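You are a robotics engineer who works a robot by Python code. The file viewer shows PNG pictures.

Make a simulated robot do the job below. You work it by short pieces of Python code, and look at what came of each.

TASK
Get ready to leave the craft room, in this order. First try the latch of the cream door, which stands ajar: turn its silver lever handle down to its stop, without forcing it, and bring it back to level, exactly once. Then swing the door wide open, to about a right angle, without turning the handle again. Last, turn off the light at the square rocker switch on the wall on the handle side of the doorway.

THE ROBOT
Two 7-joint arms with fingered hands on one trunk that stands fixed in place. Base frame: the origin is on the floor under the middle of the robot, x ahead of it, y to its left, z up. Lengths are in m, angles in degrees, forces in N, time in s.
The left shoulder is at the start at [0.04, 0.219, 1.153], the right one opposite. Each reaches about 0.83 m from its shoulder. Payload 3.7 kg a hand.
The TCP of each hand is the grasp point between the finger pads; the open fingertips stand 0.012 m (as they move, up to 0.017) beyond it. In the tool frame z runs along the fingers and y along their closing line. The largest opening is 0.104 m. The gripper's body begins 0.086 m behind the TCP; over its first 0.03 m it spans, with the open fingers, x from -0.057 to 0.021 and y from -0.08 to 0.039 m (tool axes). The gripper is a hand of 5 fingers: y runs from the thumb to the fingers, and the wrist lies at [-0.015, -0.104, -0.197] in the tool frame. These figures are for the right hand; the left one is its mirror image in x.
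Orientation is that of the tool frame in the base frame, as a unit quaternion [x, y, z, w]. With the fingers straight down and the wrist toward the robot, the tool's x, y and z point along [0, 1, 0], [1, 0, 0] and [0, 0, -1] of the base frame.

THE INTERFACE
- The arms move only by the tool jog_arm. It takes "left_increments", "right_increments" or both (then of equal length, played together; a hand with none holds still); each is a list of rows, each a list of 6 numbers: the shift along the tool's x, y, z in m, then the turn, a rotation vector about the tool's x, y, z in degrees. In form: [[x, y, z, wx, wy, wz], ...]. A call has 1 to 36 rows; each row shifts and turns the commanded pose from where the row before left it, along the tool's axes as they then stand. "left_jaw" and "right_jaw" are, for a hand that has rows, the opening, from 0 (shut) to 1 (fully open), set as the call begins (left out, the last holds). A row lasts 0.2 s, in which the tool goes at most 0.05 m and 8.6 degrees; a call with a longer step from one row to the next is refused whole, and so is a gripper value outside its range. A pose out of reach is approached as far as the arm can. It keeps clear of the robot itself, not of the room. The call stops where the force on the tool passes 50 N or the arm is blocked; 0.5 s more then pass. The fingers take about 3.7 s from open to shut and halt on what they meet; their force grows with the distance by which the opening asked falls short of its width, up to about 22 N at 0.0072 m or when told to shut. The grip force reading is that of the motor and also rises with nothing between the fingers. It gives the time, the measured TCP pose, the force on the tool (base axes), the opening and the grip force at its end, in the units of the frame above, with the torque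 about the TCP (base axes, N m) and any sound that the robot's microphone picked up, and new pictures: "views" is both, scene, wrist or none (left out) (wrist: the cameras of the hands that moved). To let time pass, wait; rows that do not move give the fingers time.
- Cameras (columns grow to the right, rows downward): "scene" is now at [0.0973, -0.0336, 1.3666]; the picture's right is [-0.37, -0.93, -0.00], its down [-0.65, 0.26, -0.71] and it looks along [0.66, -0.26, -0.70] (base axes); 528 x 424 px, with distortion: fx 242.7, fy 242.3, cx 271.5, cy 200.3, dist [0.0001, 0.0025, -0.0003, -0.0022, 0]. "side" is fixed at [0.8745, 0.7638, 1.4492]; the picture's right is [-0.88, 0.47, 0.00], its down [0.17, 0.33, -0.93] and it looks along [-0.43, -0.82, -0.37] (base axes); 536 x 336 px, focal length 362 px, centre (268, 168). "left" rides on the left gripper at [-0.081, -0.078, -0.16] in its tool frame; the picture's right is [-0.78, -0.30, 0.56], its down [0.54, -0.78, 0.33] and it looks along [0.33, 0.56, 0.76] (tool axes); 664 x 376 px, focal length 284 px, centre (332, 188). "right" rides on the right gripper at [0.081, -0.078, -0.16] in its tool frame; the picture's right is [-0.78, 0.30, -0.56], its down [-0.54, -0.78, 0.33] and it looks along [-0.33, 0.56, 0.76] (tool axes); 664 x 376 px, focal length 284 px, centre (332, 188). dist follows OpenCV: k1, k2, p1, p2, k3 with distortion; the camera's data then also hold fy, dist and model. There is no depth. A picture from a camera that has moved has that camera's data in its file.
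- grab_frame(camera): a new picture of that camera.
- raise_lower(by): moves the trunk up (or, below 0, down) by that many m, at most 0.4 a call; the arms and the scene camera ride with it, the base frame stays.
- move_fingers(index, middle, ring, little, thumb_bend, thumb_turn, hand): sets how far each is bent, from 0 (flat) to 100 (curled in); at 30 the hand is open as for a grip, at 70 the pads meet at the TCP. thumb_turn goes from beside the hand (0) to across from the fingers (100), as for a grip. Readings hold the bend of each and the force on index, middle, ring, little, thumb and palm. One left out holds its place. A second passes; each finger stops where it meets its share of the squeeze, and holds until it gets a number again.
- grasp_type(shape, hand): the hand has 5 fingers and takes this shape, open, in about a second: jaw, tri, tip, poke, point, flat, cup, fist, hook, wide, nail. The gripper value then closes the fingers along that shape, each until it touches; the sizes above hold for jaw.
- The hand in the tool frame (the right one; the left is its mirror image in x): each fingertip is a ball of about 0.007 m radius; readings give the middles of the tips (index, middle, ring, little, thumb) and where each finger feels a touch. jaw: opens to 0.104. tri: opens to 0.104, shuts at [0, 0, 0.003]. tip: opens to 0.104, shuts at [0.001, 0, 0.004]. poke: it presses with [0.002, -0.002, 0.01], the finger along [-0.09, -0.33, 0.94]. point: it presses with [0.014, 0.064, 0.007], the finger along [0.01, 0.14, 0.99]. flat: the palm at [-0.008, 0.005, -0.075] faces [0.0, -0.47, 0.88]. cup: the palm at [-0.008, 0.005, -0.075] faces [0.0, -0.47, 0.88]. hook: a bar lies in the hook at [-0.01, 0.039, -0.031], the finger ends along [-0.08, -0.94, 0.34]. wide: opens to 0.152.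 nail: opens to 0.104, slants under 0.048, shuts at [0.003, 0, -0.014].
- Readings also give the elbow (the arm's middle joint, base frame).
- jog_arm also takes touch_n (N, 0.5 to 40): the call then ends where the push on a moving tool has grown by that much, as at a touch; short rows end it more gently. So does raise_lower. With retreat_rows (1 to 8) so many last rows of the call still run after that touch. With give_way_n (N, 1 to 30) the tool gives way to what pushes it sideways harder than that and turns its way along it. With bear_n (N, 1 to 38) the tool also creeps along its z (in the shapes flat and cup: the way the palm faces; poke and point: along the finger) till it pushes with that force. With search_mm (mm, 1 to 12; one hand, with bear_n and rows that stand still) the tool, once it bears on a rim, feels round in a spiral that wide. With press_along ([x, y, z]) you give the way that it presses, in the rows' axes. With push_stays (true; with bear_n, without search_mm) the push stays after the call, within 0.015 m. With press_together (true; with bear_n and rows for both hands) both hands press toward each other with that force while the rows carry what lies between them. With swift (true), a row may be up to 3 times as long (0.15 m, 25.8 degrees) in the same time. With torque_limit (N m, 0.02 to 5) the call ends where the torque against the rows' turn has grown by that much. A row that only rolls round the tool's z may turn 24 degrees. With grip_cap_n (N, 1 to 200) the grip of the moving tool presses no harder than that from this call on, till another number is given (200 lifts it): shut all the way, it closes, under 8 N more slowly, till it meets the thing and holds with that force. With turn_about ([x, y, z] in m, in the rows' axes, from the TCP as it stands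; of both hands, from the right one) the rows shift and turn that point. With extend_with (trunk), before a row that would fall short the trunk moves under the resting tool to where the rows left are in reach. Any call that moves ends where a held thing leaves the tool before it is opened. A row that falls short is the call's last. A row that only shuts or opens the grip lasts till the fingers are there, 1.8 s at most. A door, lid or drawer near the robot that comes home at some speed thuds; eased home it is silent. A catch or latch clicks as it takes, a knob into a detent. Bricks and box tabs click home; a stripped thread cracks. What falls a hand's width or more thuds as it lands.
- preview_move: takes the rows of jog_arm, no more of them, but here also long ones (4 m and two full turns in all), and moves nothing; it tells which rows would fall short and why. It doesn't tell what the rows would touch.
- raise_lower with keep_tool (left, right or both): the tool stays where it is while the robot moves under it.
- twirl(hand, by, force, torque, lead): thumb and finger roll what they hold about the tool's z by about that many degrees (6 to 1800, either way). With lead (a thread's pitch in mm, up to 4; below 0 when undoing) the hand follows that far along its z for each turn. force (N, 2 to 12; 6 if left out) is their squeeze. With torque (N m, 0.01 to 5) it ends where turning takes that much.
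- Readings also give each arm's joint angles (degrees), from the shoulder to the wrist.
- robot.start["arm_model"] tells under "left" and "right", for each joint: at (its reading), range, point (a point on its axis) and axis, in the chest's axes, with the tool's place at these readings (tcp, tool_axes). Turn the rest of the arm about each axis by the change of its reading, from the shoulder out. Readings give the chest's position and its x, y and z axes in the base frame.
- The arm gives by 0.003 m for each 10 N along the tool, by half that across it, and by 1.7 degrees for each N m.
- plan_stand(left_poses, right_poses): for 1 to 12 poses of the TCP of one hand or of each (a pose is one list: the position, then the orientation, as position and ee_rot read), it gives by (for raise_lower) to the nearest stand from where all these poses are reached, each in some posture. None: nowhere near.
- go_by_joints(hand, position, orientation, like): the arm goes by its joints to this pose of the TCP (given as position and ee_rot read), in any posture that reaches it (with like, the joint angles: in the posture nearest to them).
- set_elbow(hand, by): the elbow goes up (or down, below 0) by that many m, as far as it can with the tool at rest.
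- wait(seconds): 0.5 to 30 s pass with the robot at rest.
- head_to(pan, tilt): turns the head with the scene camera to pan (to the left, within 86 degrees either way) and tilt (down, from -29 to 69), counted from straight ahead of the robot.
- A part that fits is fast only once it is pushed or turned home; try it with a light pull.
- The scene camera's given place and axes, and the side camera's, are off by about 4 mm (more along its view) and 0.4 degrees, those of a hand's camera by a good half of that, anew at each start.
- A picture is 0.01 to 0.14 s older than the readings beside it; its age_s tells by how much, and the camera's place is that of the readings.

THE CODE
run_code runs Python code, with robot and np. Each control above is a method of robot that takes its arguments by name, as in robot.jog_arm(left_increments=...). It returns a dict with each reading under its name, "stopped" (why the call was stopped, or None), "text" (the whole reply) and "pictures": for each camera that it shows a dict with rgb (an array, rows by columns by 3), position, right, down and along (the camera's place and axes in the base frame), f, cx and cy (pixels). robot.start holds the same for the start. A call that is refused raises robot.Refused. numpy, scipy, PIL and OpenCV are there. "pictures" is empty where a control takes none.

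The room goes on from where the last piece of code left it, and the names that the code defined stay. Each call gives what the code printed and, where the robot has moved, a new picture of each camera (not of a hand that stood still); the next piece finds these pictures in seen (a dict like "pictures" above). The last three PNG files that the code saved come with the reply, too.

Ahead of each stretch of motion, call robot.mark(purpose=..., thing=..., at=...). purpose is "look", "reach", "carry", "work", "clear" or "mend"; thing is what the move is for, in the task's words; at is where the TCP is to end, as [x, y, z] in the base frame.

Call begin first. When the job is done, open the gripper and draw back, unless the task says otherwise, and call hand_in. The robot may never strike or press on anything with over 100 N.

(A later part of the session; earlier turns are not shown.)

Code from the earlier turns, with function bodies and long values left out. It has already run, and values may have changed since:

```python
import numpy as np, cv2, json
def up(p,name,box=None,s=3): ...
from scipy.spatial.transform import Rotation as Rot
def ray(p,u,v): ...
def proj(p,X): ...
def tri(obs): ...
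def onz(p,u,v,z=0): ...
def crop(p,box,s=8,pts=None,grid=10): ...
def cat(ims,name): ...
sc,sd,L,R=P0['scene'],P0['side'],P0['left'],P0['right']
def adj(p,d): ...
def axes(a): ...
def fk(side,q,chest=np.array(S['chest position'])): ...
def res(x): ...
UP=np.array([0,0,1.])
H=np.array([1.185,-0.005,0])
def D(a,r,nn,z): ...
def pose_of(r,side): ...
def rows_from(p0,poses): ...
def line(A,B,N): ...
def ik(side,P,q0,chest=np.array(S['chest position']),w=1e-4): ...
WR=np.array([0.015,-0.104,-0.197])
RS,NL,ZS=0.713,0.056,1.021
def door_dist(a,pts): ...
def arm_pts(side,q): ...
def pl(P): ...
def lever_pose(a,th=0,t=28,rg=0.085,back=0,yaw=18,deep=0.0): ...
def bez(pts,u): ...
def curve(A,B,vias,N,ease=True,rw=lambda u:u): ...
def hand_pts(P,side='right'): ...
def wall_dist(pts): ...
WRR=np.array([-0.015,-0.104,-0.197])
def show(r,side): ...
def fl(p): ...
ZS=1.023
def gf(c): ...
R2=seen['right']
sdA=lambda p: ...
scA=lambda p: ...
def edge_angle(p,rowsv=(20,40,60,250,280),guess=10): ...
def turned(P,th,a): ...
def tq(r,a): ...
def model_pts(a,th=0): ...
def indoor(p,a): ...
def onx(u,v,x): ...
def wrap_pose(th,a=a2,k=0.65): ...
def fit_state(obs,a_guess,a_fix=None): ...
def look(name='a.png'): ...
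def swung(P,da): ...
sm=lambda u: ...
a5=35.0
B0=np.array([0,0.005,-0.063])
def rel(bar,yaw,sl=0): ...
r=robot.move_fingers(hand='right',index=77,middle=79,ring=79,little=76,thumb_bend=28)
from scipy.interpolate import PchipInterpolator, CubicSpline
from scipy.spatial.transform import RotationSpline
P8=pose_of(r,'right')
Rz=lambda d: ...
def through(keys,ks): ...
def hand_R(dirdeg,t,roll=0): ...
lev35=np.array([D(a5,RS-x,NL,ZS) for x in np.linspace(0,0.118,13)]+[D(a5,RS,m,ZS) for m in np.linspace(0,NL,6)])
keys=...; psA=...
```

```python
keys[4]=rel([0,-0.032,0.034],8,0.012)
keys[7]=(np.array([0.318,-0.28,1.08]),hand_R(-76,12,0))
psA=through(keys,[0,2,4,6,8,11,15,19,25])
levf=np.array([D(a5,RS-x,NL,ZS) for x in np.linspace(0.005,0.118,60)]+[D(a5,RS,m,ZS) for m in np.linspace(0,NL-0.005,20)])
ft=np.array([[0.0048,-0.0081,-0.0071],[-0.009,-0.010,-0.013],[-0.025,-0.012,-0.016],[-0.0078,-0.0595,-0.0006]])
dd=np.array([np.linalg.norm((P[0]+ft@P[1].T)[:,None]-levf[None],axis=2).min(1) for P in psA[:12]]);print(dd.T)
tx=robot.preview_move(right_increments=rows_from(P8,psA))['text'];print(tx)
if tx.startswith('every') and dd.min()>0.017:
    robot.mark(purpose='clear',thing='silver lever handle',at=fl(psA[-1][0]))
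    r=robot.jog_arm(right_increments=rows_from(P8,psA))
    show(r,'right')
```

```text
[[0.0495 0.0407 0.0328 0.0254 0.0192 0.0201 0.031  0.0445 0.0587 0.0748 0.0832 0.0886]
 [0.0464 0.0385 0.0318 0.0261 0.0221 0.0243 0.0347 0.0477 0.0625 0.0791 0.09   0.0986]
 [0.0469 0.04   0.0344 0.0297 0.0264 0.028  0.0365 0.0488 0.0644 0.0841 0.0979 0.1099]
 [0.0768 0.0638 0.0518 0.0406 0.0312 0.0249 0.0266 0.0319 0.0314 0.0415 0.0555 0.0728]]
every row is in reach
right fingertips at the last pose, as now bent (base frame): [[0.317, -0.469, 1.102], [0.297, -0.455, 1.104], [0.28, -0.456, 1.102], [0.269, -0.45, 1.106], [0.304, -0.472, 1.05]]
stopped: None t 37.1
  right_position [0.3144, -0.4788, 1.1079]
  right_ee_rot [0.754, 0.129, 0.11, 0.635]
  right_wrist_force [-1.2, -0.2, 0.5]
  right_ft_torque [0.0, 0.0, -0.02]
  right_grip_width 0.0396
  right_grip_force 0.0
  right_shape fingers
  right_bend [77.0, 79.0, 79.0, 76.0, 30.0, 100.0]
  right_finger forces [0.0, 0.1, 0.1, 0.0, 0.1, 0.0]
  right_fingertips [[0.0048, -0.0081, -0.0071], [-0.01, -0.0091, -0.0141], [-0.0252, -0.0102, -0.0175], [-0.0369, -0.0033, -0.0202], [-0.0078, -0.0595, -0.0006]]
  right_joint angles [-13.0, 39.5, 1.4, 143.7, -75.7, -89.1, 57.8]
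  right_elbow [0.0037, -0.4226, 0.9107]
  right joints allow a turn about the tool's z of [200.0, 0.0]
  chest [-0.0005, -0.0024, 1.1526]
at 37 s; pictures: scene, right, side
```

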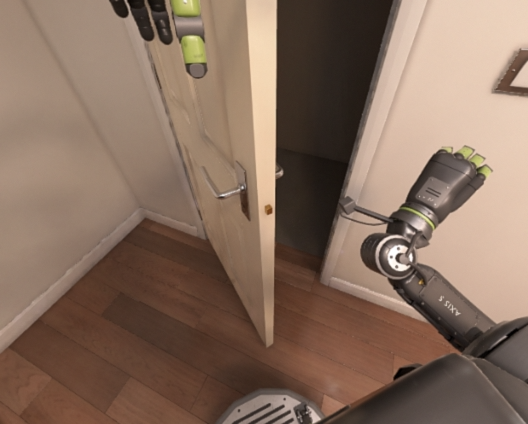

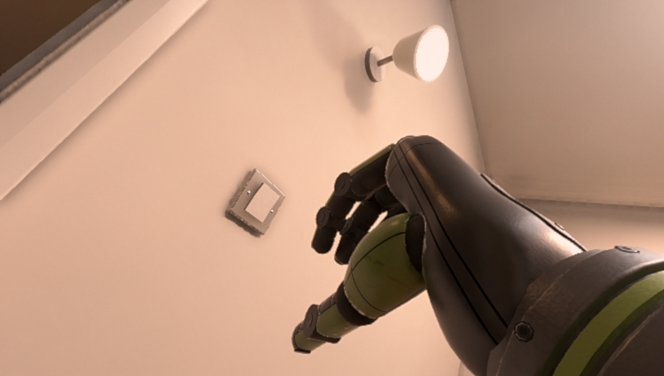

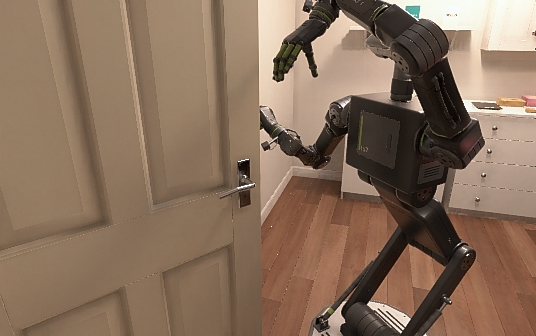

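```python
RW1=seen['right'];rR=r
PL=pose_of(r,'left');print(PL[0],r['left_joint angles'])
TIP=np.array([0.011,0.0595,0.0038])
def push_pose(a,zc,pitch,phi=None,rr=0.742,gap=0.0):
    if phi is None:phi=12+(a-35)/55*16
    ph=np.radians(phi);pt=np.radians(pitch)
    z=np.array([np.cos(ph)*np.cos(pt),np.sin(ph)*np.cos(pt),-np.sin(pt)]);y=np.array([np.sin(ph),-np.cos(ph),0])
    Rm=np.array([np.cross(y,z),y,z]).T
    return D(a,rr,-0.042-0.0075-gap,zc)-Rm@TIP,Rm
HL=np.array([[x,y,z] for x in(-0.014,0.011,0.036) for y,z in[(0.052,0.008),(0.067,0.008),(0.074,-0.035),(0.045,-0.08),(0.02,-0.065)]]+[[0.052,0.05,-0.012],[0.052,0.066,-0.012],[0.058,0.03,-0.08],[0,-0.052,0.009],[0,-0.068,0.009],[0,-0.06,-0.06],[-0.1,-0.078,-0.16]])
hl=lambda P:P[0]+HL@P[1].T
for zc,pitch in[(1.32,0),(1.30,20),(1.28,35),(1.24,35)]:
    E=push_pose(a5,zc,pitch,gap=0.025);E0=push_pose(a5,zc,pitch,gap=0.03,rr=0.825)
    mid=(np.array([0.335,-0.115,(PL[0][2]+E[0][2])/2]),line(PL,E,5)[2][1])
    psB=through([PL,mid,E0,E],[0,9,16,21])
    psC=[push_pose(a,zc,pitch) for a in range(35,91,5)]
    rw=np.array(rows_from(PL,psB))
    print(zc,pitch,robot.preview_move(left_increments=rows_from(PL,psB+psC))['text'].split('\n')[0][:170],np.linalg.norm(rw[:,3:],axis=1).max())
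    print(np.round([door_dist(a5,hl(P)).min() for P in psB],3))
    q=np.array(r['left_joint angles'])
    for i,P in enumerate(psB+psC):
        q,er=ik('left',P,q)
        a=max(35,35+5*(i-21))
        if i in(10,20,23,25,27,29,32):print('  ',a,np.round(q),round(er,4),fk('left',q)[2][3],fk('left',q)[2][5],round(door_dist(a,arm_pts('left',q)).min(),3))
```

```text
[ 0.3567 -0.0573  1.3159] [139.3, 5.2, -75.7, 80.2, 100.0, -107.0, 78.1]
1.32 0 every row is in reach 8.177204633925927
[0.054 0.042 0.032 0.03  0.03  0.03  0.029 0.028 0.028 0.035 0.041 0.046 0.052 0.055 0.056 0.055 0.048 0.038 0.031 0.028 0.024]
   35 [151.  -7. -84. 103.  69. -91.  38.] 0.0 [0.1884 0.1628 1.4283] [ 0.1241 -0.118   1.3726] 0.293
   35 [ 144.   -1. -101.  105.   44.  -68.   21.] 0.0 [0.2297 0.193  1.4064] [ 0.2365 -0.0886  1.324 ] 0.192
   45 [ 149.   25. -103.  131.   45.  -69.   20.] 0.0 [0.1954 0.3341 1.4049] [0.2066 0.0523 1.324 ] 0.211
   55 [ 153.   52. -108.  141.   46.  -61.    7.] 0.0 [0.1416 0.4561 1.3382] [0.2041 0.1697 1.324 ] 0.221
   65 [ 155.   77. -114.  137.   54.  -49.  -22.] 0.0 [0.0842 0.524  1.2293] [0.2248 0.2845 1.3239] 0.227
   75 [ 153.   88. -117.  121.   68.  -38.  -53.] 0.0 [0.0599 0.5352 1.1736] [0.2678 0.3927 1.3239] 0.23
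   90 [ 137.   78. -115.   81.  113.  -24. -106.] 0.0 [0.1014 0.5255 1.2081] [0.3708 0.535  1.3239] 0.237
1.3 20 every row is in reach 7.281884727238786
[0.054 0.042 0.032 0.029 0.03  0.031 0.027 0.024 0.022 0.027 0.033 0.037 0.043 0.046 0.049 0.048 0.043 0.035 0.031 0.027 0.023]
   35 [145.  -3. -79.  99.  77. -90.  35.] 0.0 [0.2188 0.1816 1.4129] [ 0.1464 -0.1027  1.4102] 0.274
   35 [136.   1. -89.  98.  61. -68.  11.] 0.0 [0.2615 0.2073 1.3802] [ 0.2497 -0.0858  1.3725] 0.18
   45 [138.  28. -88. 123.  65. -71.  10.] 0.0 [0.2318 0.3489 1.37  ] [0.2196 0.0557 1.3725] 0.2
   55 [138.  52. -87. 132.  71. -68.  -5.] 0.0 [0.1775 0.4579 1.3104] [0.217  0.1738 1.3725] 0.21
   65 [136.  73. -88. 128.  79. -62. -29.] 0.0 [0.1152 0.5168 1.2332] [0.2374 0.2892 1.3724] 0.216
   75 [133.  82. -90. 113.  87. -56. -54.] 0.0 [0.0863 0.5301 1.196 ] [0.2801 0.3981 1.3724] 0.219
   90 [123.  72. -91.  71. 105. -50. -91.] 0.0 [0.136  0.5149 1.2159] [0.3827 0.5413 1.3725] 0.226
1.28 35 every row is in reach 6.699095540639163
[0.054 0.042 0.032 0.028 0.03  0.03  0.027 0.022 0.018 0.023 0.028 0.032 0.038 0.041 0.044 0.044 0.039 0.033 0.029 0.027 0.01 ]
   35 [139.  -1. -75.  97.  82. -88.  35.] 0.0 [0.2411 0.1931 1.3974] [ 0.1709 -0.0899  1.4297] 0.255
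   35 [129.   2. -83.  92.  72. -70.   5.] 0.0 [0.283  0.2098 1.357 ] [ 0.2743 -0.0806  1.3985] 0.159
   45 [130.  28. -79. 116.  77. -74.   5.] 0.0 [0.2574 0.3501 1.3434] [0.2439 0.0622 1.3985] 0.179
   55 [129.  51. -76. 125.  84. -74.  -8.] 0.0 [0.204  0.4524 1.292 ] [0.2409 0.1815 1.3985] 0.188
   65 [126.  69. -76. 120.  91. -72. -30.] 0.0 [0.1421 0.5088 1.2324] [0.2609 0.2981 1.3985] 0.197
   75 [122.  77. -77. 104.  95. -69. -53.] 0.0 [0.115  0.523  1.2048] [0.3031 0.4082 1.3985] 0.2
   90 [116.  65. -77.  58. 102. -68. -87.] 0.0 [0.1749 0.497  1.2253] [0.4049 0.5531 1.3985] 0.206
1.24 35 every row is in reach 6.699095540639163
[0.054 0.042 0.032 0.028 0.03  0.03  0.027 0.022 0.018 0.023 0.028 0.032 0.038 0.041 0.044 0.044 0.039 0.033 0.029 0.027 0.01 ]
   35 [138.  -1. -77. 101.  80. -87.  39.] 0.0 [0.2479 0.193  1.3917] [ 0.1709 -0.0899  1.4032] 0.254
   35 [128.   2. -87.  98.  67. -68.  12.] 0.0 [0.2893 0.2124 1.3494] [ 0.2743 -0.0805  1.3585] 0.159
   45 [130.  29. -84. 122.  72. -71.  11.] 0.0 [0.2592 0.3545 1.3381] [0.2439 0.0622 1.3585] 0.179
   55 [129.  53. -83. 131.  79. -70.  -3.] 0.0 [0.1967 0.4619 1.284 ] [0.2409 0.1815 1.3585] 0.188
   65 [126.  74. -83. 126.  87. -66. -28.] 0.0 [0.1249 0.5176 1.2191] [0.2609 0.2981 1.3585] 0.197
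   75 [123.  81. -84. 110.  94. -63. -52.] 0.0 [0.0949 0.5294 1.191 ] [0.3031 0.4082 1.3585] 0.2
   90 [116.  69. -85.  65. 106. -61. -87.] 0.0 [0.1551 0.509  1.2112] [0.4049 0.5531 1.3585] 0.206
at 37 s; pictures: scene, side
```

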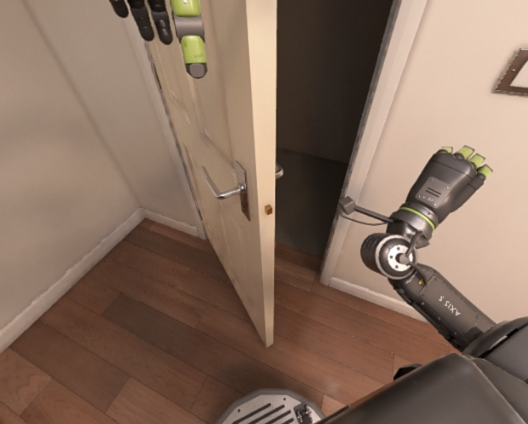

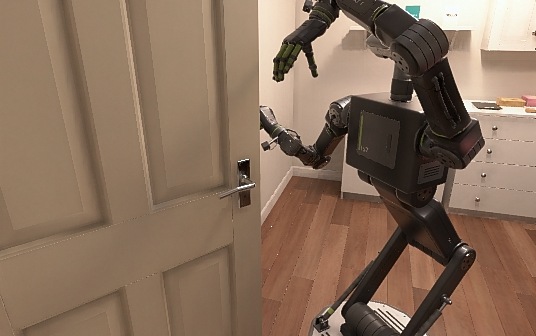

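```python
def LR(phi,pitch):
    ph=np.radians(phi);pt=np.radians(pitch)
    z=np.array([np.cos(ph)*np.cos(pt),np.sin(ph)*np.cos(pt),-np.sin(pt)]);y=np.array([np.sin(ph),-np.cos(ph),0])
    return np.array([np.cross(y,z),y,z]).T
def tipP(tip,phi,pitch):
    Rm=LR(phi,pitch);return np.array(tip)-Rm@TIP,Rm
ZC=1.28;PIT=22
phi_of=PchipInterpolator([35,52,90,95],[7,6,26,28])
pp=lambda a,gap=0:push_pose(a,ZC,PIT,float(phi_of(a)),gap=gap)
t0=PL[0]+PL[1]@TIP;tE=D(a5,0.742,-0.0495-0.02,ZC)
K=np.array([[*t0,90,90],[0.362,-0.115,1.30,30,68],[0.372,-0.195,1.288,2,45],[0.42,-0.208,1.282,3,30],[*tE,7,PIT]])
pi=PchipInterpolator([0,9,15,19,23],K)
psB=[tipP(pi(i)[:3],*pi(i)[3:]) for i in range(1,24)]
rw=np.array(rows_from(PL,psB));print(np.linalg.norm(rw[:,:3],axis=1).max(),np.linalg.norm(rw[:,3:],axis=1).round(1))
psC=[pp(a) for a in range(35,91,5)]
print(robot.preview_move(left_increments=rows_from(PL,psB+psC))['text'].split('\n')[0][:170])
print(np.round([door_dist(a5,hl(P)).min() for P in psB],3))
print(np.round([(P[0]+P[1]@WR)[0] for P in psB+psC],3))
for a in(35,45,60,75,90):
    P=pp(a);print(a,'edge corners in tool',(np.array([D(a,0.775,0,ZC),D(a,0.775,-0.042,ZC)])-P[0])@P[1],'tips n',indoor(P[0]+np.array(r['left_fingertips'])@P[1].T,a)[:,:2].T)
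```

```text
0.015746671972106087 [7.9 7.7 7.5 7.3 7.1 6.9 6.7 6.5 6.3 6.7 7.2 7.2 6.5 5.4 4.1 4.  4.1 3.8 3.1 2.6 2.4 2.2 1.9]
every row is in reach
[0.061 0.056 0.054 0.056 0.061 0.06  0.056 0.051 0.045 0.035 0.03  0.034 0.037 0.038 0.037 0.033 0.024 0.019 0.017 0.018 0.019 0.019 0.018]
[0.244 0.236 0.231 0.226 0.222 0.22  0.218 0.218 0.218 0.22  0.224 0.227 0.23  0.231 0.227 0.224 0.227 0.233 0.24  0.246 0.251 0.257 0.263 0.26  0.249 0.242
 0.241 0.244 0.251 0.26  0.274 0.294 0.319 0.35  0.388]
35 edge corners in tool [[-0.0023  0.0118 -0.0292]
 [-0.0015  0.0537 -0.0271]] tips n [[ 0.7487  0.742   0.7392  0.7505  0.7418]
 [-0.0475 -0.0495 -0.0507 -0.0469  0.0693]]
45 edge corners in tool [[ 0.0007  0.0068 -0.0218]
 [-0.001   0.0486 -0.0259]] tips n [[ 0.7489  0.742   0.739   0.7508  0.7606]
 [-0.0486 -0.0495 -0.0502 -0.0482  0.0678]]
60 edge corners in tool [[ 0.0068  0.0011 -0.0067]
 [ 0.0007  0.0398 -0.0217]] tips n [[ 0.7489  0.742   0.7389  0.7508  0.7934]
 [-0.0507 -0.0495 -0.0493 -0.0508  0.0576]]
75 edge corners in tool [[ 0.016   0.0015  0.0162]
 [ 0.0046  0.0303 -0.0121]] tips n [[ 0.7478  0.742   0.7393  0.7495  0.8325]
 [-0.0534 -0.0495 -0.0481 -0.0543  0.0274]]
90 edge corners in tool [[0.0245 0.0122 0.0372]
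 [0.0096 0.0259 0.0004]] tips n [[ 0.7457  0.742   0.7401  0.7469  0.8561]
 [-0.0554 -0.0495 -0.0471 -0.0569 -0.0166]]
at 37 s; pictures: scene, side
```

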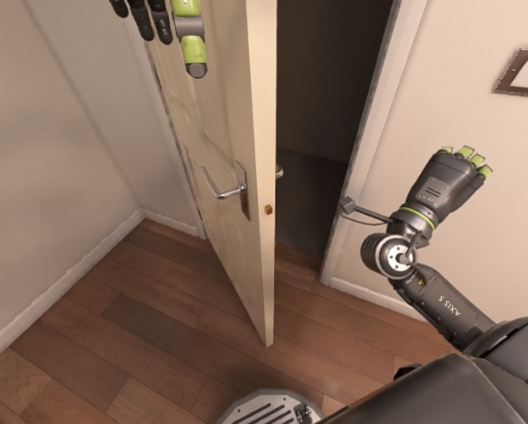

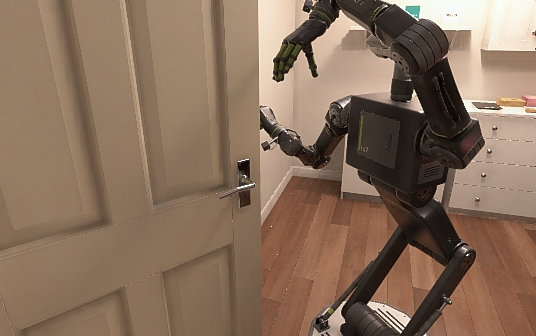

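```python
hc=seen['scene'];head=np.array([hc['position']+s*hc['right'] for s in np.linspace(-0.08,0.08,9)])
cd=np.array([np.linalg.norm(P[0]+P[1]@[-0.081,-0.078,-0.16]-head,axis=1).min() for P in psB+psC]);print(cd.round(3))
print([ (P[0]+P[1]@[-0.081,-0.078,-0.16]).round(3).tolist() for P in psB[5:16:3]])
if cd.min()>0.075:
    robot.mark(purpose='reach',thing='cream door',at=fl(psB[-1][0]))
    r=robot.jog_arm(left_increments=rows_from(PL,psB))
    show(r,'left');print(pl(psB[-1]))
```

```text
[0.212 0.191 0.172 0.155 0.139 0.125 0.113 0.102 0.093 0.086 0.082 0.082 0.086 0.092 0.098 0.108 0.124 0.143 0.159 0.173 0.186 0.197 0.208 0.199 0.171 0.161
 0.181 0.221 0.268 0.317 0.366 0.414 0.464 0.514 0.567]
[[0.182, -0.088, 1.443], [0.166, -0.069, 1.417], [0.174, -0.058, 1.382], [0.186, -0.064, 1.339]]
stopped: None t 42.7
  left_position [0.4517, -0.1422, 1.273]
  left_ee_rot [0.827, 0.05, 0.559, -0.036]
  left_wrist_force [-0.1, 0.3, -0.4]
  left_ft_torque [0.03, -0.02, -0.02]
  left_grip_width 0.1036
  left_grip_force 0.0
  left_shape jaw
  left_bend [30.0, 30.0, 30.0, 30.0, 30.0, 97.0]
  left_finger forces [0.1, 0.0, 0.1, 0.1, 0.1, 0.0]
  left_fingertips [[-0.0062, 0.0579, 0.0034], [0.011, 0.0595, 0.0038], [0.0279, 0.0605, 0.0001], [0.0434, 0.0573, -0.0186], [-0.0002, -0.0591, 0.0018]]
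  left_joint angles [127.1, 6.0, -84.0, 102.9, 57.1, -68.2, 5.8]
  left_elbow [0.2905, 0.2319, 1.347]
  left joints allow a turn about the tool's z of [80.0, -80.0]
  chest [-0.0002, -0.0024, 1.153]
[0.4515029755072543, -0.1441661563886487, 1.2712244826547456, 0.8274912503663804, 0.05061153302400824, 0.5581498959847124, -0.03413791007514529]
at 43 s; pictures: scene, left, side
```

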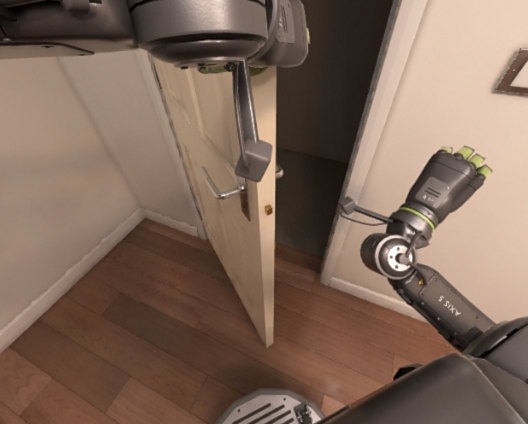

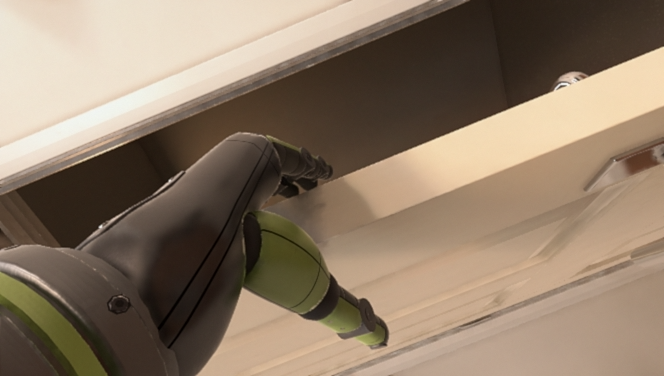

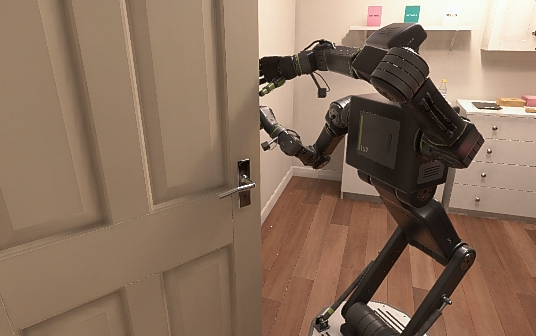

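```python
PL1=pose_of(r,'left')
v=np.r_[[0.13,0.16,0.18,0.2],np.linspace(0.28,1,6),np.ones(11),np.linspace(0.94,0.05,15)]
aa=33.55+(88.6-33.55)*np.cumsum(v)/v.sum();print(aa.round(1))
psC=[pp(a) for a in aa]
tx=robot.preview_move(left_increments=rows_from(PL1,psC))['text'];print(tx)
if tx.startswith('every'):
    robot.mark(purpose='work',thing='cream door',at=fl(psC[-1][0]))
    r=robot.jog_arm(left_increments=rows_from(PL1,psC))
    show(r,'left');print(pl(psC[-1]))
```

```text
[33.9 34.2 34.7 35.2 35.8 36.8 38.2 39.9 42.  44.4 46.8 49.2 51.6 54.  56.4 58.8 61.2 63.6 66.  68.4 70.8 73.  75.1 77.1 78.9 80.5 82.  83.4 84.6 85.6 86.5
 87.2 87.8 88.2 88.5 88.6]
every row is in reach
left fingertips at the last pose, as now bent (base frame): [[0.606, 0.468, 1.261], [0.613, 0.471, 1.277], [0.616, 0.471, 1.294], [0.604, 0.469, 1.315], [0.558, 0.575, 1.267]]
stopped: None t 50.9
  left_position [0.5808, 0.5219, 1.2674]
  left_ee_rot [0.811, 0.179, 0.543, -0.119]
  left_wrist_force [-0.7, -0.8, -0.6]
  left_ft_torque [0.01, 0.02, -0.02]
  left_grip_width 0.1038
  left_grip_force 0.0
  left_shape jaw
  left_bend [30.0, 30.0, 30.0, 31.0, 30.0, 97.0]
  left_finger forces [0.0, 0.0, 0.0, 0.1, 0.1, 0.0]
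  left_fingertips [[-0.0062, 0.0579, 0.0034], [0.011, 0.0595, 0.0038], [0.0266, 0.0605, 0.0003], [0.043, 0.0561, -0.0183], [-0.0002, -0.0591, 0.0018]]
  left_joint angles [113.9, 74.9, -80.2, 75.1, 104.6, -52.8, -91.0]
  left_elbow [0.1328, 0.5183, 1.1976]
  left joints allow a turn about the tool's z of [130.0, -30.0]
  chest [0.0004, 0.0008, 1.1514]
[0.5811455504574838, 0.5213490862386058, 1.2712244826547459, 0.808834046783507, 0.181908717415553, 0.5455654532676013, -0.12269897918467278]
at 51 s; pictures: scene, left, side
```

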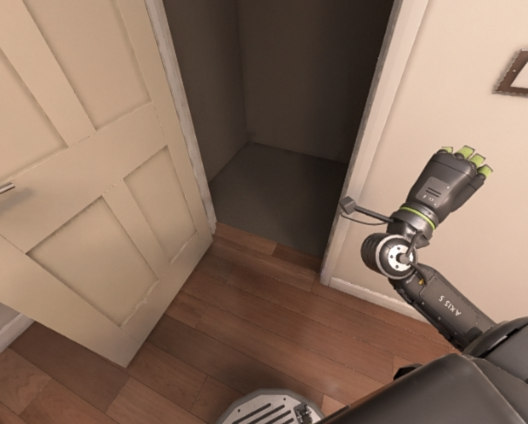

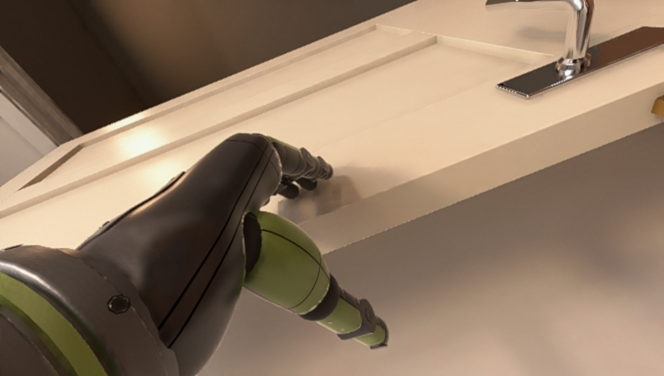

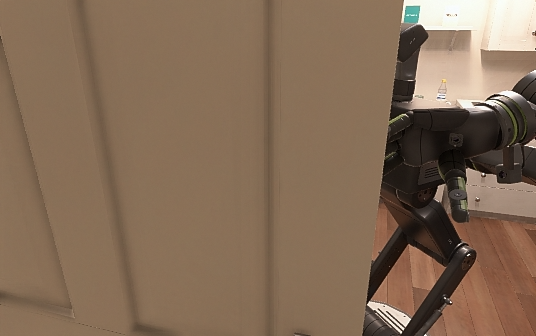

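```python
import time
s1=seen['scene'];d1=seen['side']
time.sleep(1.0)
s2=gf('scene');d2=gf('side');RW2=gf('right')
A=onz(scA(s2),126,367,0.008);B=onz(scA(s2),213,241,0.008);d=A-B
print(A,B,'door angle',225-np.degrees(np.arctan2(d[1],d[0]))%360)
for a in(88,90,92):print(a,proj(scA(s2),D(a,0.7745,-0.042,0.008)),proj(sdA(d2),[D(a,0.7745,0,1.3),D(a,0.7745,0,1.15)]).ravel())
cat([crop(d1,(350,120,410,320),3,grid=20),crop(d2,(350,120,410,320),3,grid=20),crop(s2,(100,330,160,385),8)],'a.png')
cat([crop(RW2,(215,158,295,245),10),crop(R2,(565,190,625,255),10)],'b.png')
```

```text
[0.6027 0.499  0.008 ] [ 1.1632 -0.0346  0.008 ] door angle 88.59105131413037
88 [[127.5101 369.353 ]] [381.0024 179.9372 366.245  297.6145]
90 [[122.7879 367.1707]] [381.0976 191.1491 365.4327 314.3661]
92 [[118.2687 364.7871]] [380.0873 203.9195 363.5759 333.0671]
at 51 s; pictures: a.png, b.png
```

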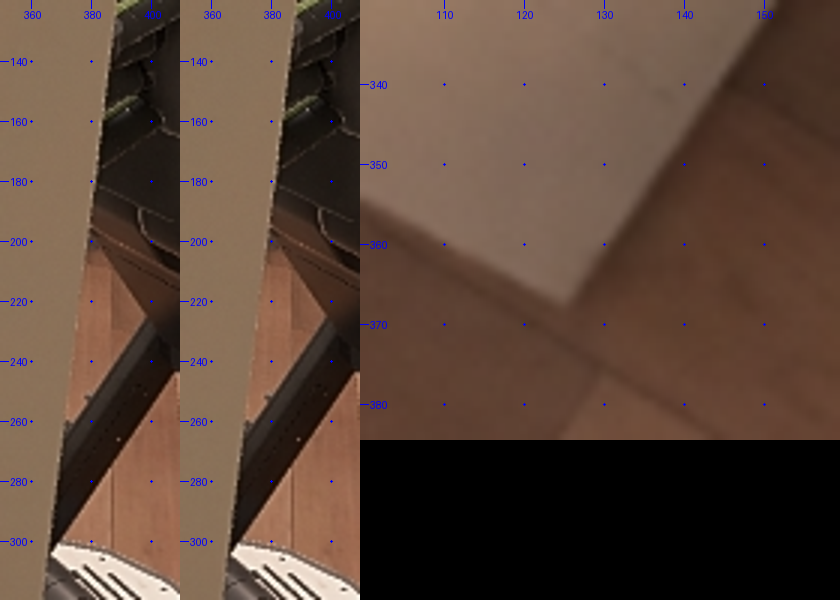

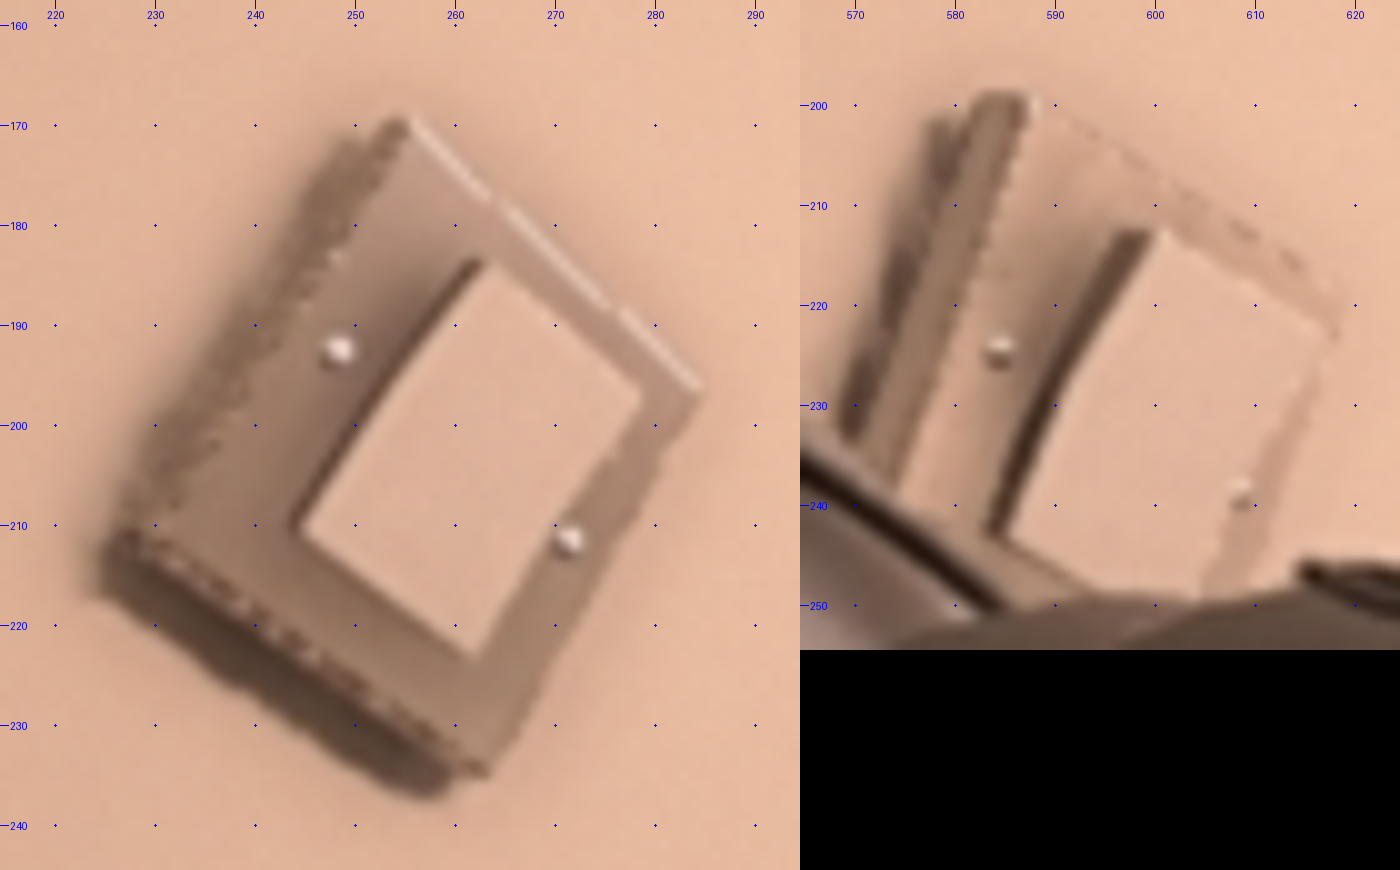

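```python
Ra=lambda p:p
SW={
'rkTL':[(RW2,263.3,183.8),(R2,600,212.5),(sd,193.9,79.3)],
'rkTR':[(RW2,279,197),(R2,617.5,223),(sd,198.7,78.5)],
'rkBL':[(RW2,244.5,210.3),(R2,585,243),(sc,508.8,85.7),(sd,193.6,92.9),(R,423,291)],
'rkBR':[(RW2,261.8,223.5),(sd,198.7,91),(R,433,315.3)],
'scrL':[(RW2,248.2,192.7),(R2,584.4,224.6),(sc,513.2,69.9)],
'scrR':[(RW2,271.2,211.6),(R2,608.6,238.9)],
'plTL':[(RW2,255.3,169.5),(R2,587.3,199.3),(sc,520.5,49.5),(sd,189.7,76.6)],
}
XS={}
for k,o_ in SW.items():
    XS[k],er=tri([(p,u+.5,v+.5) for p,u,v in o_]);print(k,XS[k],indoor(XS[k],0),er)
e0,n0=axes(0)
def onwall(p,u,v,m):
    o,d=ray(p,u,v);return o+d*(m-(o-H)@n0)/(d@n0)
for k,m in(('rkTL',0.014),('rkTR',0.014),('rkBL',0.009),('rkBR',0.009)):
    print(k,[indoor(onwall(p,u+.5,v+.5,m),0)[0,[0,2]].round(4).tolist() for p,u,v in SW[k]])
print(r['right_position'],r['right_joint angles'])
```

```text
rkTL [ 0.424  -0.7553  1.2231] [[1.0686 0.0076 1.2231]] [[0.4, 0.5], [1.2, -0.8], [-0.5, 0.3]]
rkTR [ 0.3936 -0.782   1.222 ] [[1.109  0.0102 1.222 ]] [[-0.3, 0.8], [1.1, -0.9], [-0.2, 0.1]]
rkBL [ 0.4292 -0.7506  1.1656] [[1.0617 0.0072 1.1656]] [[-0.9, 0.6], [2.1, -0.0], [0.2, -1.3], [0.0, 0.7], [0.8, 0.1]]
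rkBR [ 0.397  -0.7803  1.1675] [[1.1054 0.009  1.1675]] [[0.6, -0.4], [0.0, 0.4], [0.6, -0.1]]
scrL [ 0.4386 -0.7498  1.1942] [[1.0544 0.0011 1.1942]] [[-0.9, 0.8], [1.0, -0.4], [0.2, -0.5]]
scrR [ 0.3951 -0.7959  1.1951] [[ 1.1178 -0.0008  1.1951]] [[-0.4, 0.8], [0.4, -0.9]]
plTL [ 0.4454 -0.7419  1.2348] [[1.044  0.0019 1.2348]] [[0.2, 0.7], [2.2, -0.5], [0.8, -1.8], [-0.5, 0.9]]
rkTL [[1.0631, 1.2207], [1.0566, 1.2172], [1.0607, 1.2258]]
rkTR [[1.1058, 1.2218], [1.1007, 1.2175], [1.1038, 1.2232]]
rkBL [[1.0614, 1.1668], [1.0545, 1.1631], [1.0622, 1.1635], [1.0585, 1.1692], [1.0608, 1.1654]]
rkBR [[1.1048, 1.1663], [1.1053, 1.1693], [1.1057, 1.1662]]
[0.3141, -0.4763, 1.1083] [-13.0, 39.5, 1.6, 143.7, -75.5, -89.1, 57.8]
at 51 s; pictures: none, as the robot has not moved
```

```python
PL2=pose_of(r,'left');PR2=pose_of(r,'right')
LE=(PL2[0]+np.array([-0.105,-0.065,-0.01]),PL2[1])
psD=curve(PL2,LE,[],6)
PK=np.array([0.002,-0.002,0.01])
def sw_pose(off,ee=1.086,zz=1.212):
    Rm=hand_R(-44,-5);return D(0,ee,0.010+off,zz)-Rm@PK,Rm
SP=sw_pose(0.03)
psE=curve(PR2,SP,[sw_pose(0.11)[0]+[0,0,-0.01]],11)
t1=robot.preview_move(left_increments=rows_from(PL2,psD))['text'];t2=robot.preview_move(right_increments=rows_from(PR2,psE+[sw_pose(-0.01),sw_pose(0.12)]))['text'];print(t1,t2)
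if t1.startswith('every') and t2.startswith('every'):
    robot.mark(purpose='clear',thing='cream door',at=fl(LE[0]))
    r=robot.jog_arm(left_increments=rows_from(PL2,psD));print(r['stopped'])
    robot.mark(purpose='reach',thing='square rocker switch',at=fl(SP[0]))
    r=robot.grasp_type(shape='poke',hand='right')
    PR2=pose_of(r,'right');psE=curve(PR2,SP,[sw_pose(0.11)[0]+[0,0,-0.01]],11)
    r=robot.jog_arm(right_increments=rows_from(PR2,psE))
    show(r,'right');print(pl(SP))
    RW3=gf('right');Pm=pose_of(r,'right')
    cat([crop(RW3,(230,130,420,330),5,np.vstack([list(XS.values()),D(0,1.086,0.01,1.212),Pm[0]+Pm[1]@PK]))],'a.png')
```

```text
every row is in reach
left fingertips at the last pose, as now bent (base frame): [[0.502, 0.403, 1.251], [0.509, 0.405, 1.266], [0.511, 0.405, 1.283], [0.5, 0.404, 1.304], [0.453, 0.509, 1.257]] every row is in reach
right fingertips at the last pose, as now bent (base frame): [[0.316, -0.67, 1.204], [0.3, -0.676, 1.203], [0.288, -0.685, 1.201], [0.277, -0.691, 1.208], [0.315, -0.688, 1.153]]
None
stopped: None t 57.4
  right_position [0.3827, -0.7433, 1.2106]
  right_ee_rot [0.625, 0.265, 0.288, 0.675]
  right_wrist_force [-0.3, -0.2, -0.2]
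  right_ft_torque [0.02, -0.01, -0.01]
  right_grip_width 0.0
  right_grip_force 0.0
  right_shape poke
  right_bend [71.0, 93.0, 95.0, 96.0, 100.0, 100.0]
  right_finger forces [0.0, 0.1, 0.0, 0.0, 0.0, 0.1]
  right_fingertips [[0.0016, -0.0002, 0.0034], [-0.0097, -0.004, -0.0463], [-0.0252, -0.0064, -0.0559], [-0.0376, -0.0089, -0.0618], [0.0061, -0.0026, -0.0407]]
  right_joint angles [-23.0, 57.1, 49.4, 92.0, -87.0, -26.9, 135.1]
  right_elbow [-0.0109, -0.4933, 1.0024]
  right joints allow a turn about the tool's z of [350.0, -50.0]
  chest [-0.001, -0.0005, 1.1504]
[0.38011703350161896, -0.7390311359329765, 1.2131208319687068, 0.621884065055157, 0.2639741242179697, 0.2880772058213862, 0.6786673668742088]
at 57 s; pictures: scene, right, left, side, a.png
```

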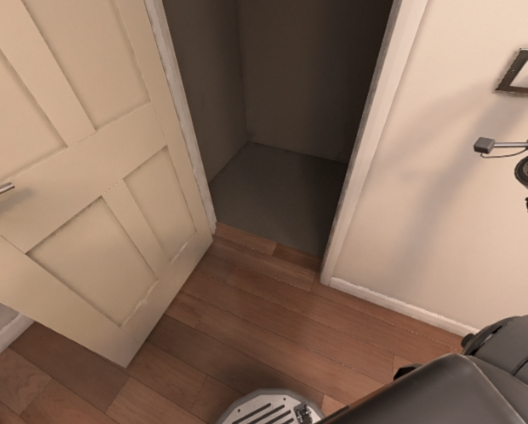

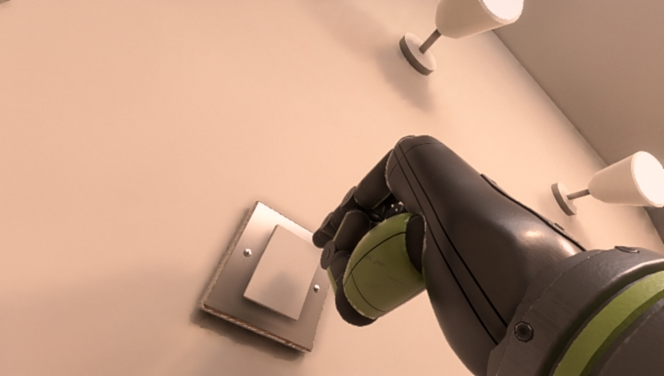

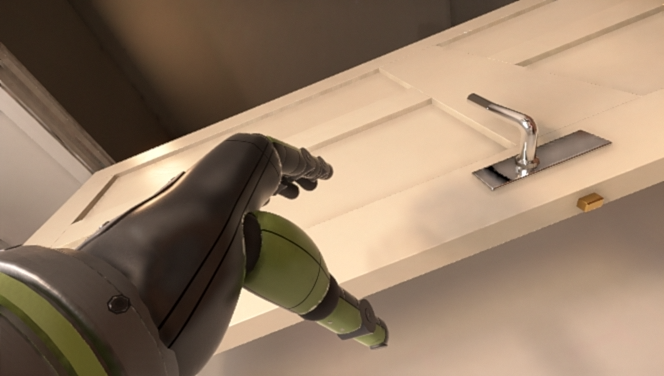

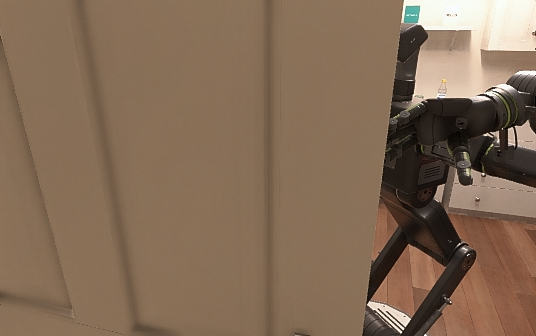

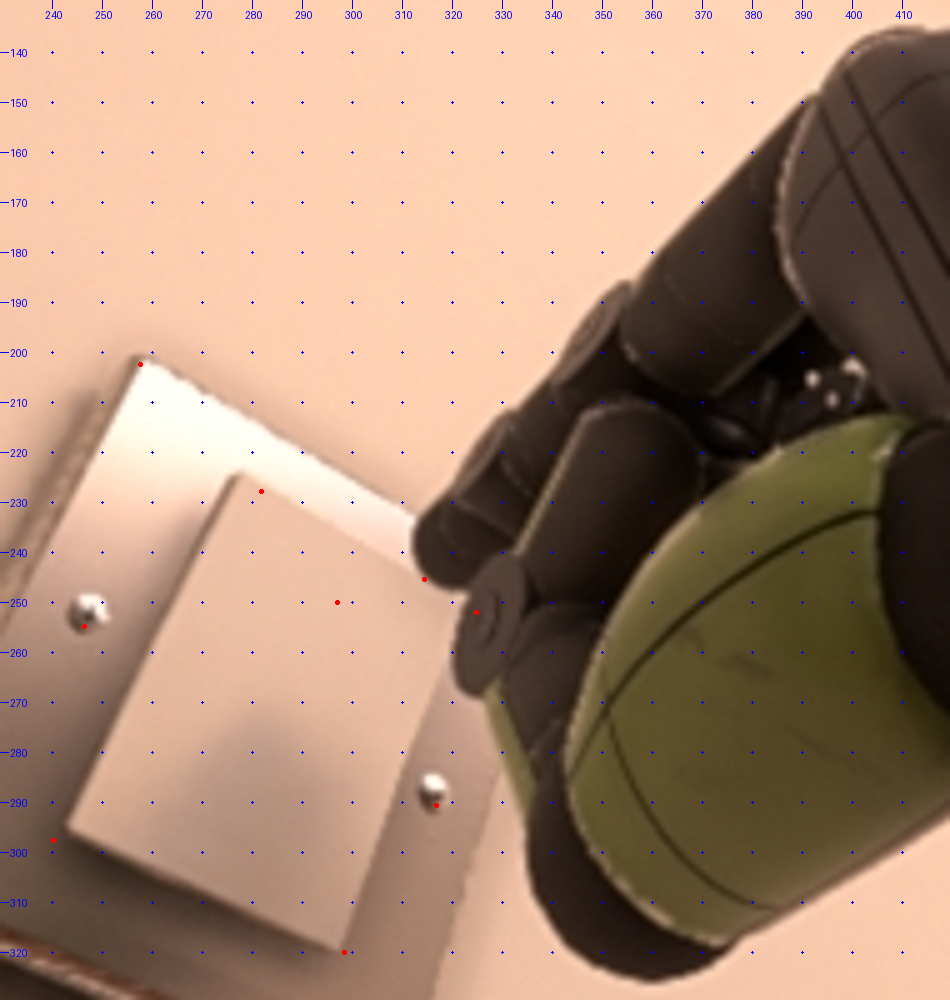

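```python
b0={k:float(seen[k]['rgb'].mean()) for k in seen}
ps=[sw_pose(o_,zz=1.213) for o_ in[0.020,0.015,0.010,0.0065]+list(np.arange(0.004,-0.0101,-0.002))]
robot.mark(purpose='work',thing='square rocker switch',at=fl(sw_pose(-0.004,zz=1.213)[0]))
r=robot.jog_arm(right_increments=rows_from(Pm,ps),touch_n=6)
show(r,'right');Pm=pose_of(r,'right');print(indoor(Pm[0]+Pm[1]@PK,0))
print(b0,{k:float(gf(k)['rgb'].mean()) for k in b0})
```

```text
stopped: stopped in row 12 (right hand): the force on the tool changed by as much as was asked; the commanded pose now lies on the row's line, as far along as the tool got t 60.7
  right_position [0.4036, -0.7635, 1.218]
  right_ee_rot [0.619, 0.262, 0.289, 0.681]
  right_wrist_force [-2.2, 1.2, 2.9]
  right_ft_torque [-0.02, -0.02, 0.03]
  right_grip_width 0.0
  right_grip_force 0.0
  right_shape poke
  right_bend [71.0, 93.0, 95.0, 96.0, 100.0, 100.0]
  right_finger forces [4.9, 0.1, 0.1, 0.1, 0.0, 0.0]
  right_fingertips [[0.0019, -0.0002, 0.0035], [-0.0097, -0.004, -0.0463], [-0.0252, -0.0064, -0.0559], [-0.0376, -0.0089, -0.0618], [0.0061, -0.0026, -0.0407]]
  right_touch [[0.0003, -0.0001, 0.009], None, None, None, None]
  right_joint angles [-19.3, 63.3, 42.4, 83.1, -91.1, -31.3, 143.1]
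  right_elbow [0.0123, -0.5078, 1.0254]
  right joints allow a turn about the tool's z of [360.0, -50.0]
  heard click, click, click, click, click, click
  stopped in row 12 (right hand) the force on the tool changed by as much as was asked; the commanded pose now lies on the row's line, as far along as the tool got
  chest [-0.0004, 0.0006, 1.1515]
[[1.0867 0.0061 1.217 ]]
{'scene': 116.71429656232132, 'right': 154.88581319960693, 'left': 125.54121939887209, 'side': 108.15477300995025} {'scene': 32.37602141700019, 'right': 20.6389080257199, 'left': 30.199707072972743, 'side': 15.025458644278608}
at 61 s; pictures: scene, right, side
```

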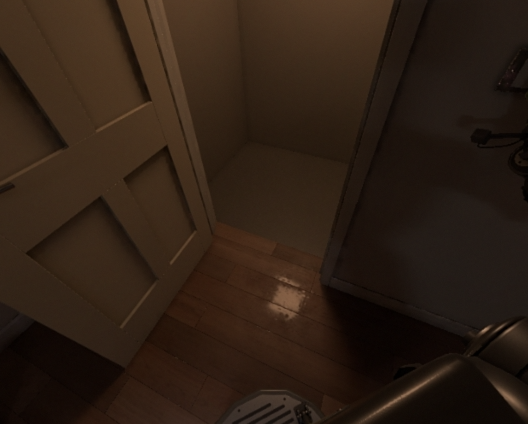

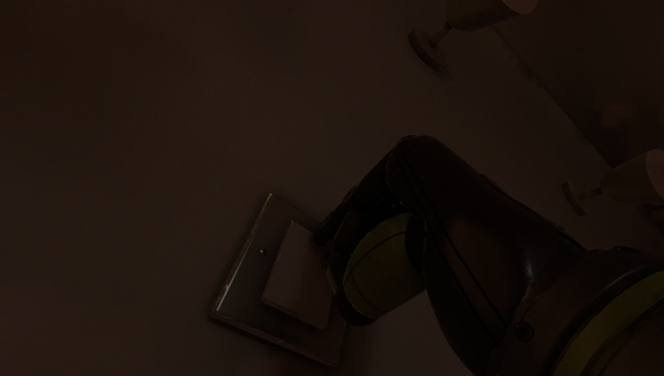

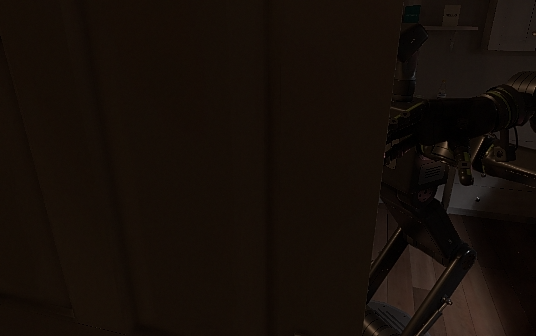

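```python
RE=(Pm[0]+0.13*n0,Pm[1])
ps=[(Pm[0]+d_*n0,Pm[1]) for d_ in(0.008,0.025,0.05,0.078,0.103,0.121,0.13)]
robot.mark(purpose='clear',thing='square rocker switch',at=fl(RE[0]))
r=robot.jog_arm(right_increments=rows_from(Pm,ps));print(r['stopped'],r.get('heard'))
r=robot.grasp_type(shape='jaw',hand='right');show(r,'right');print(r['left_wrist_force'],r['left_grip_width'])
fin={k:gf(k) for k in('scene','right','left','side')}
print({k:float(v['rgb'].mean()) for k,v in fin.items()})
def br(p,g):
    q=dict(p);q['rgb']=np.clip(p['rgb'].astype(float)*g,0,255).astype(np.uint8);return q
mp=np.array([D(89.2,RS-x,-0.042-NL,1.021) for x in(0,0.06,0.118)]+[D(89.2,0.7745,-0.042,z) for z in(0.008,0.95,1.1,1.2)])
cat([crop(br(fin['left'],4),(430,60,640,260),4,mp,grid=0),crop(br(fin['right'],6),(220,150,380,310),5,grid=0)],'a.png')
cat([crop(scA(br(fin['scene'],3.5)),(0,0,528,424),2,mp,grid=0)],'b.png')
```

```text
None None
stopped: None t 64.1
  right_position [0.3152, -0.6739, 1.2156]
  right_ee_rot [0.621, 0.263, 0.288, 0.68]
  right_wrist_force [0.3, 1.1, 1.5]
  right_ft_torque [-0.03, 0.0, 0.02]
  right_grip_width 0.095
  right_grip_force 0.1
  right_shape jaw
  right_bend [34.0, 36.0, 34.0, 39.0, 33.0, 97.0]
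  right_finger forces [0.1, 0.0, 0.1, 0.0, 0.1, 0.0]
  right_fingertips [[0.0052, 0.0517, 0.0053], [-0.0109, 0.0521, 0.0043], [-0.0277, 0.054, 0.0026], [-0.0437, 0.0487, -0.0134], [-0.0003, -0.0564, 0.003]]
  right_joint angles [-31.6, 42.9, 61.2, 114.5, -72.0, -23.0, 115.8]
  right_elbow [-0.0671, -0.4483, 0.9608]
  chest [-0.0002, 0.0002, 1.1514]
[-0.9, -0.2, 0.1] 0.1038
{'scene': 32.55651592576711, 'right': 19.066990034606512, 'left': 34.0553917798855, 'side': 15.027453876451078}
at 64 s; pictures: scene, right, side, a.png, b.png
```

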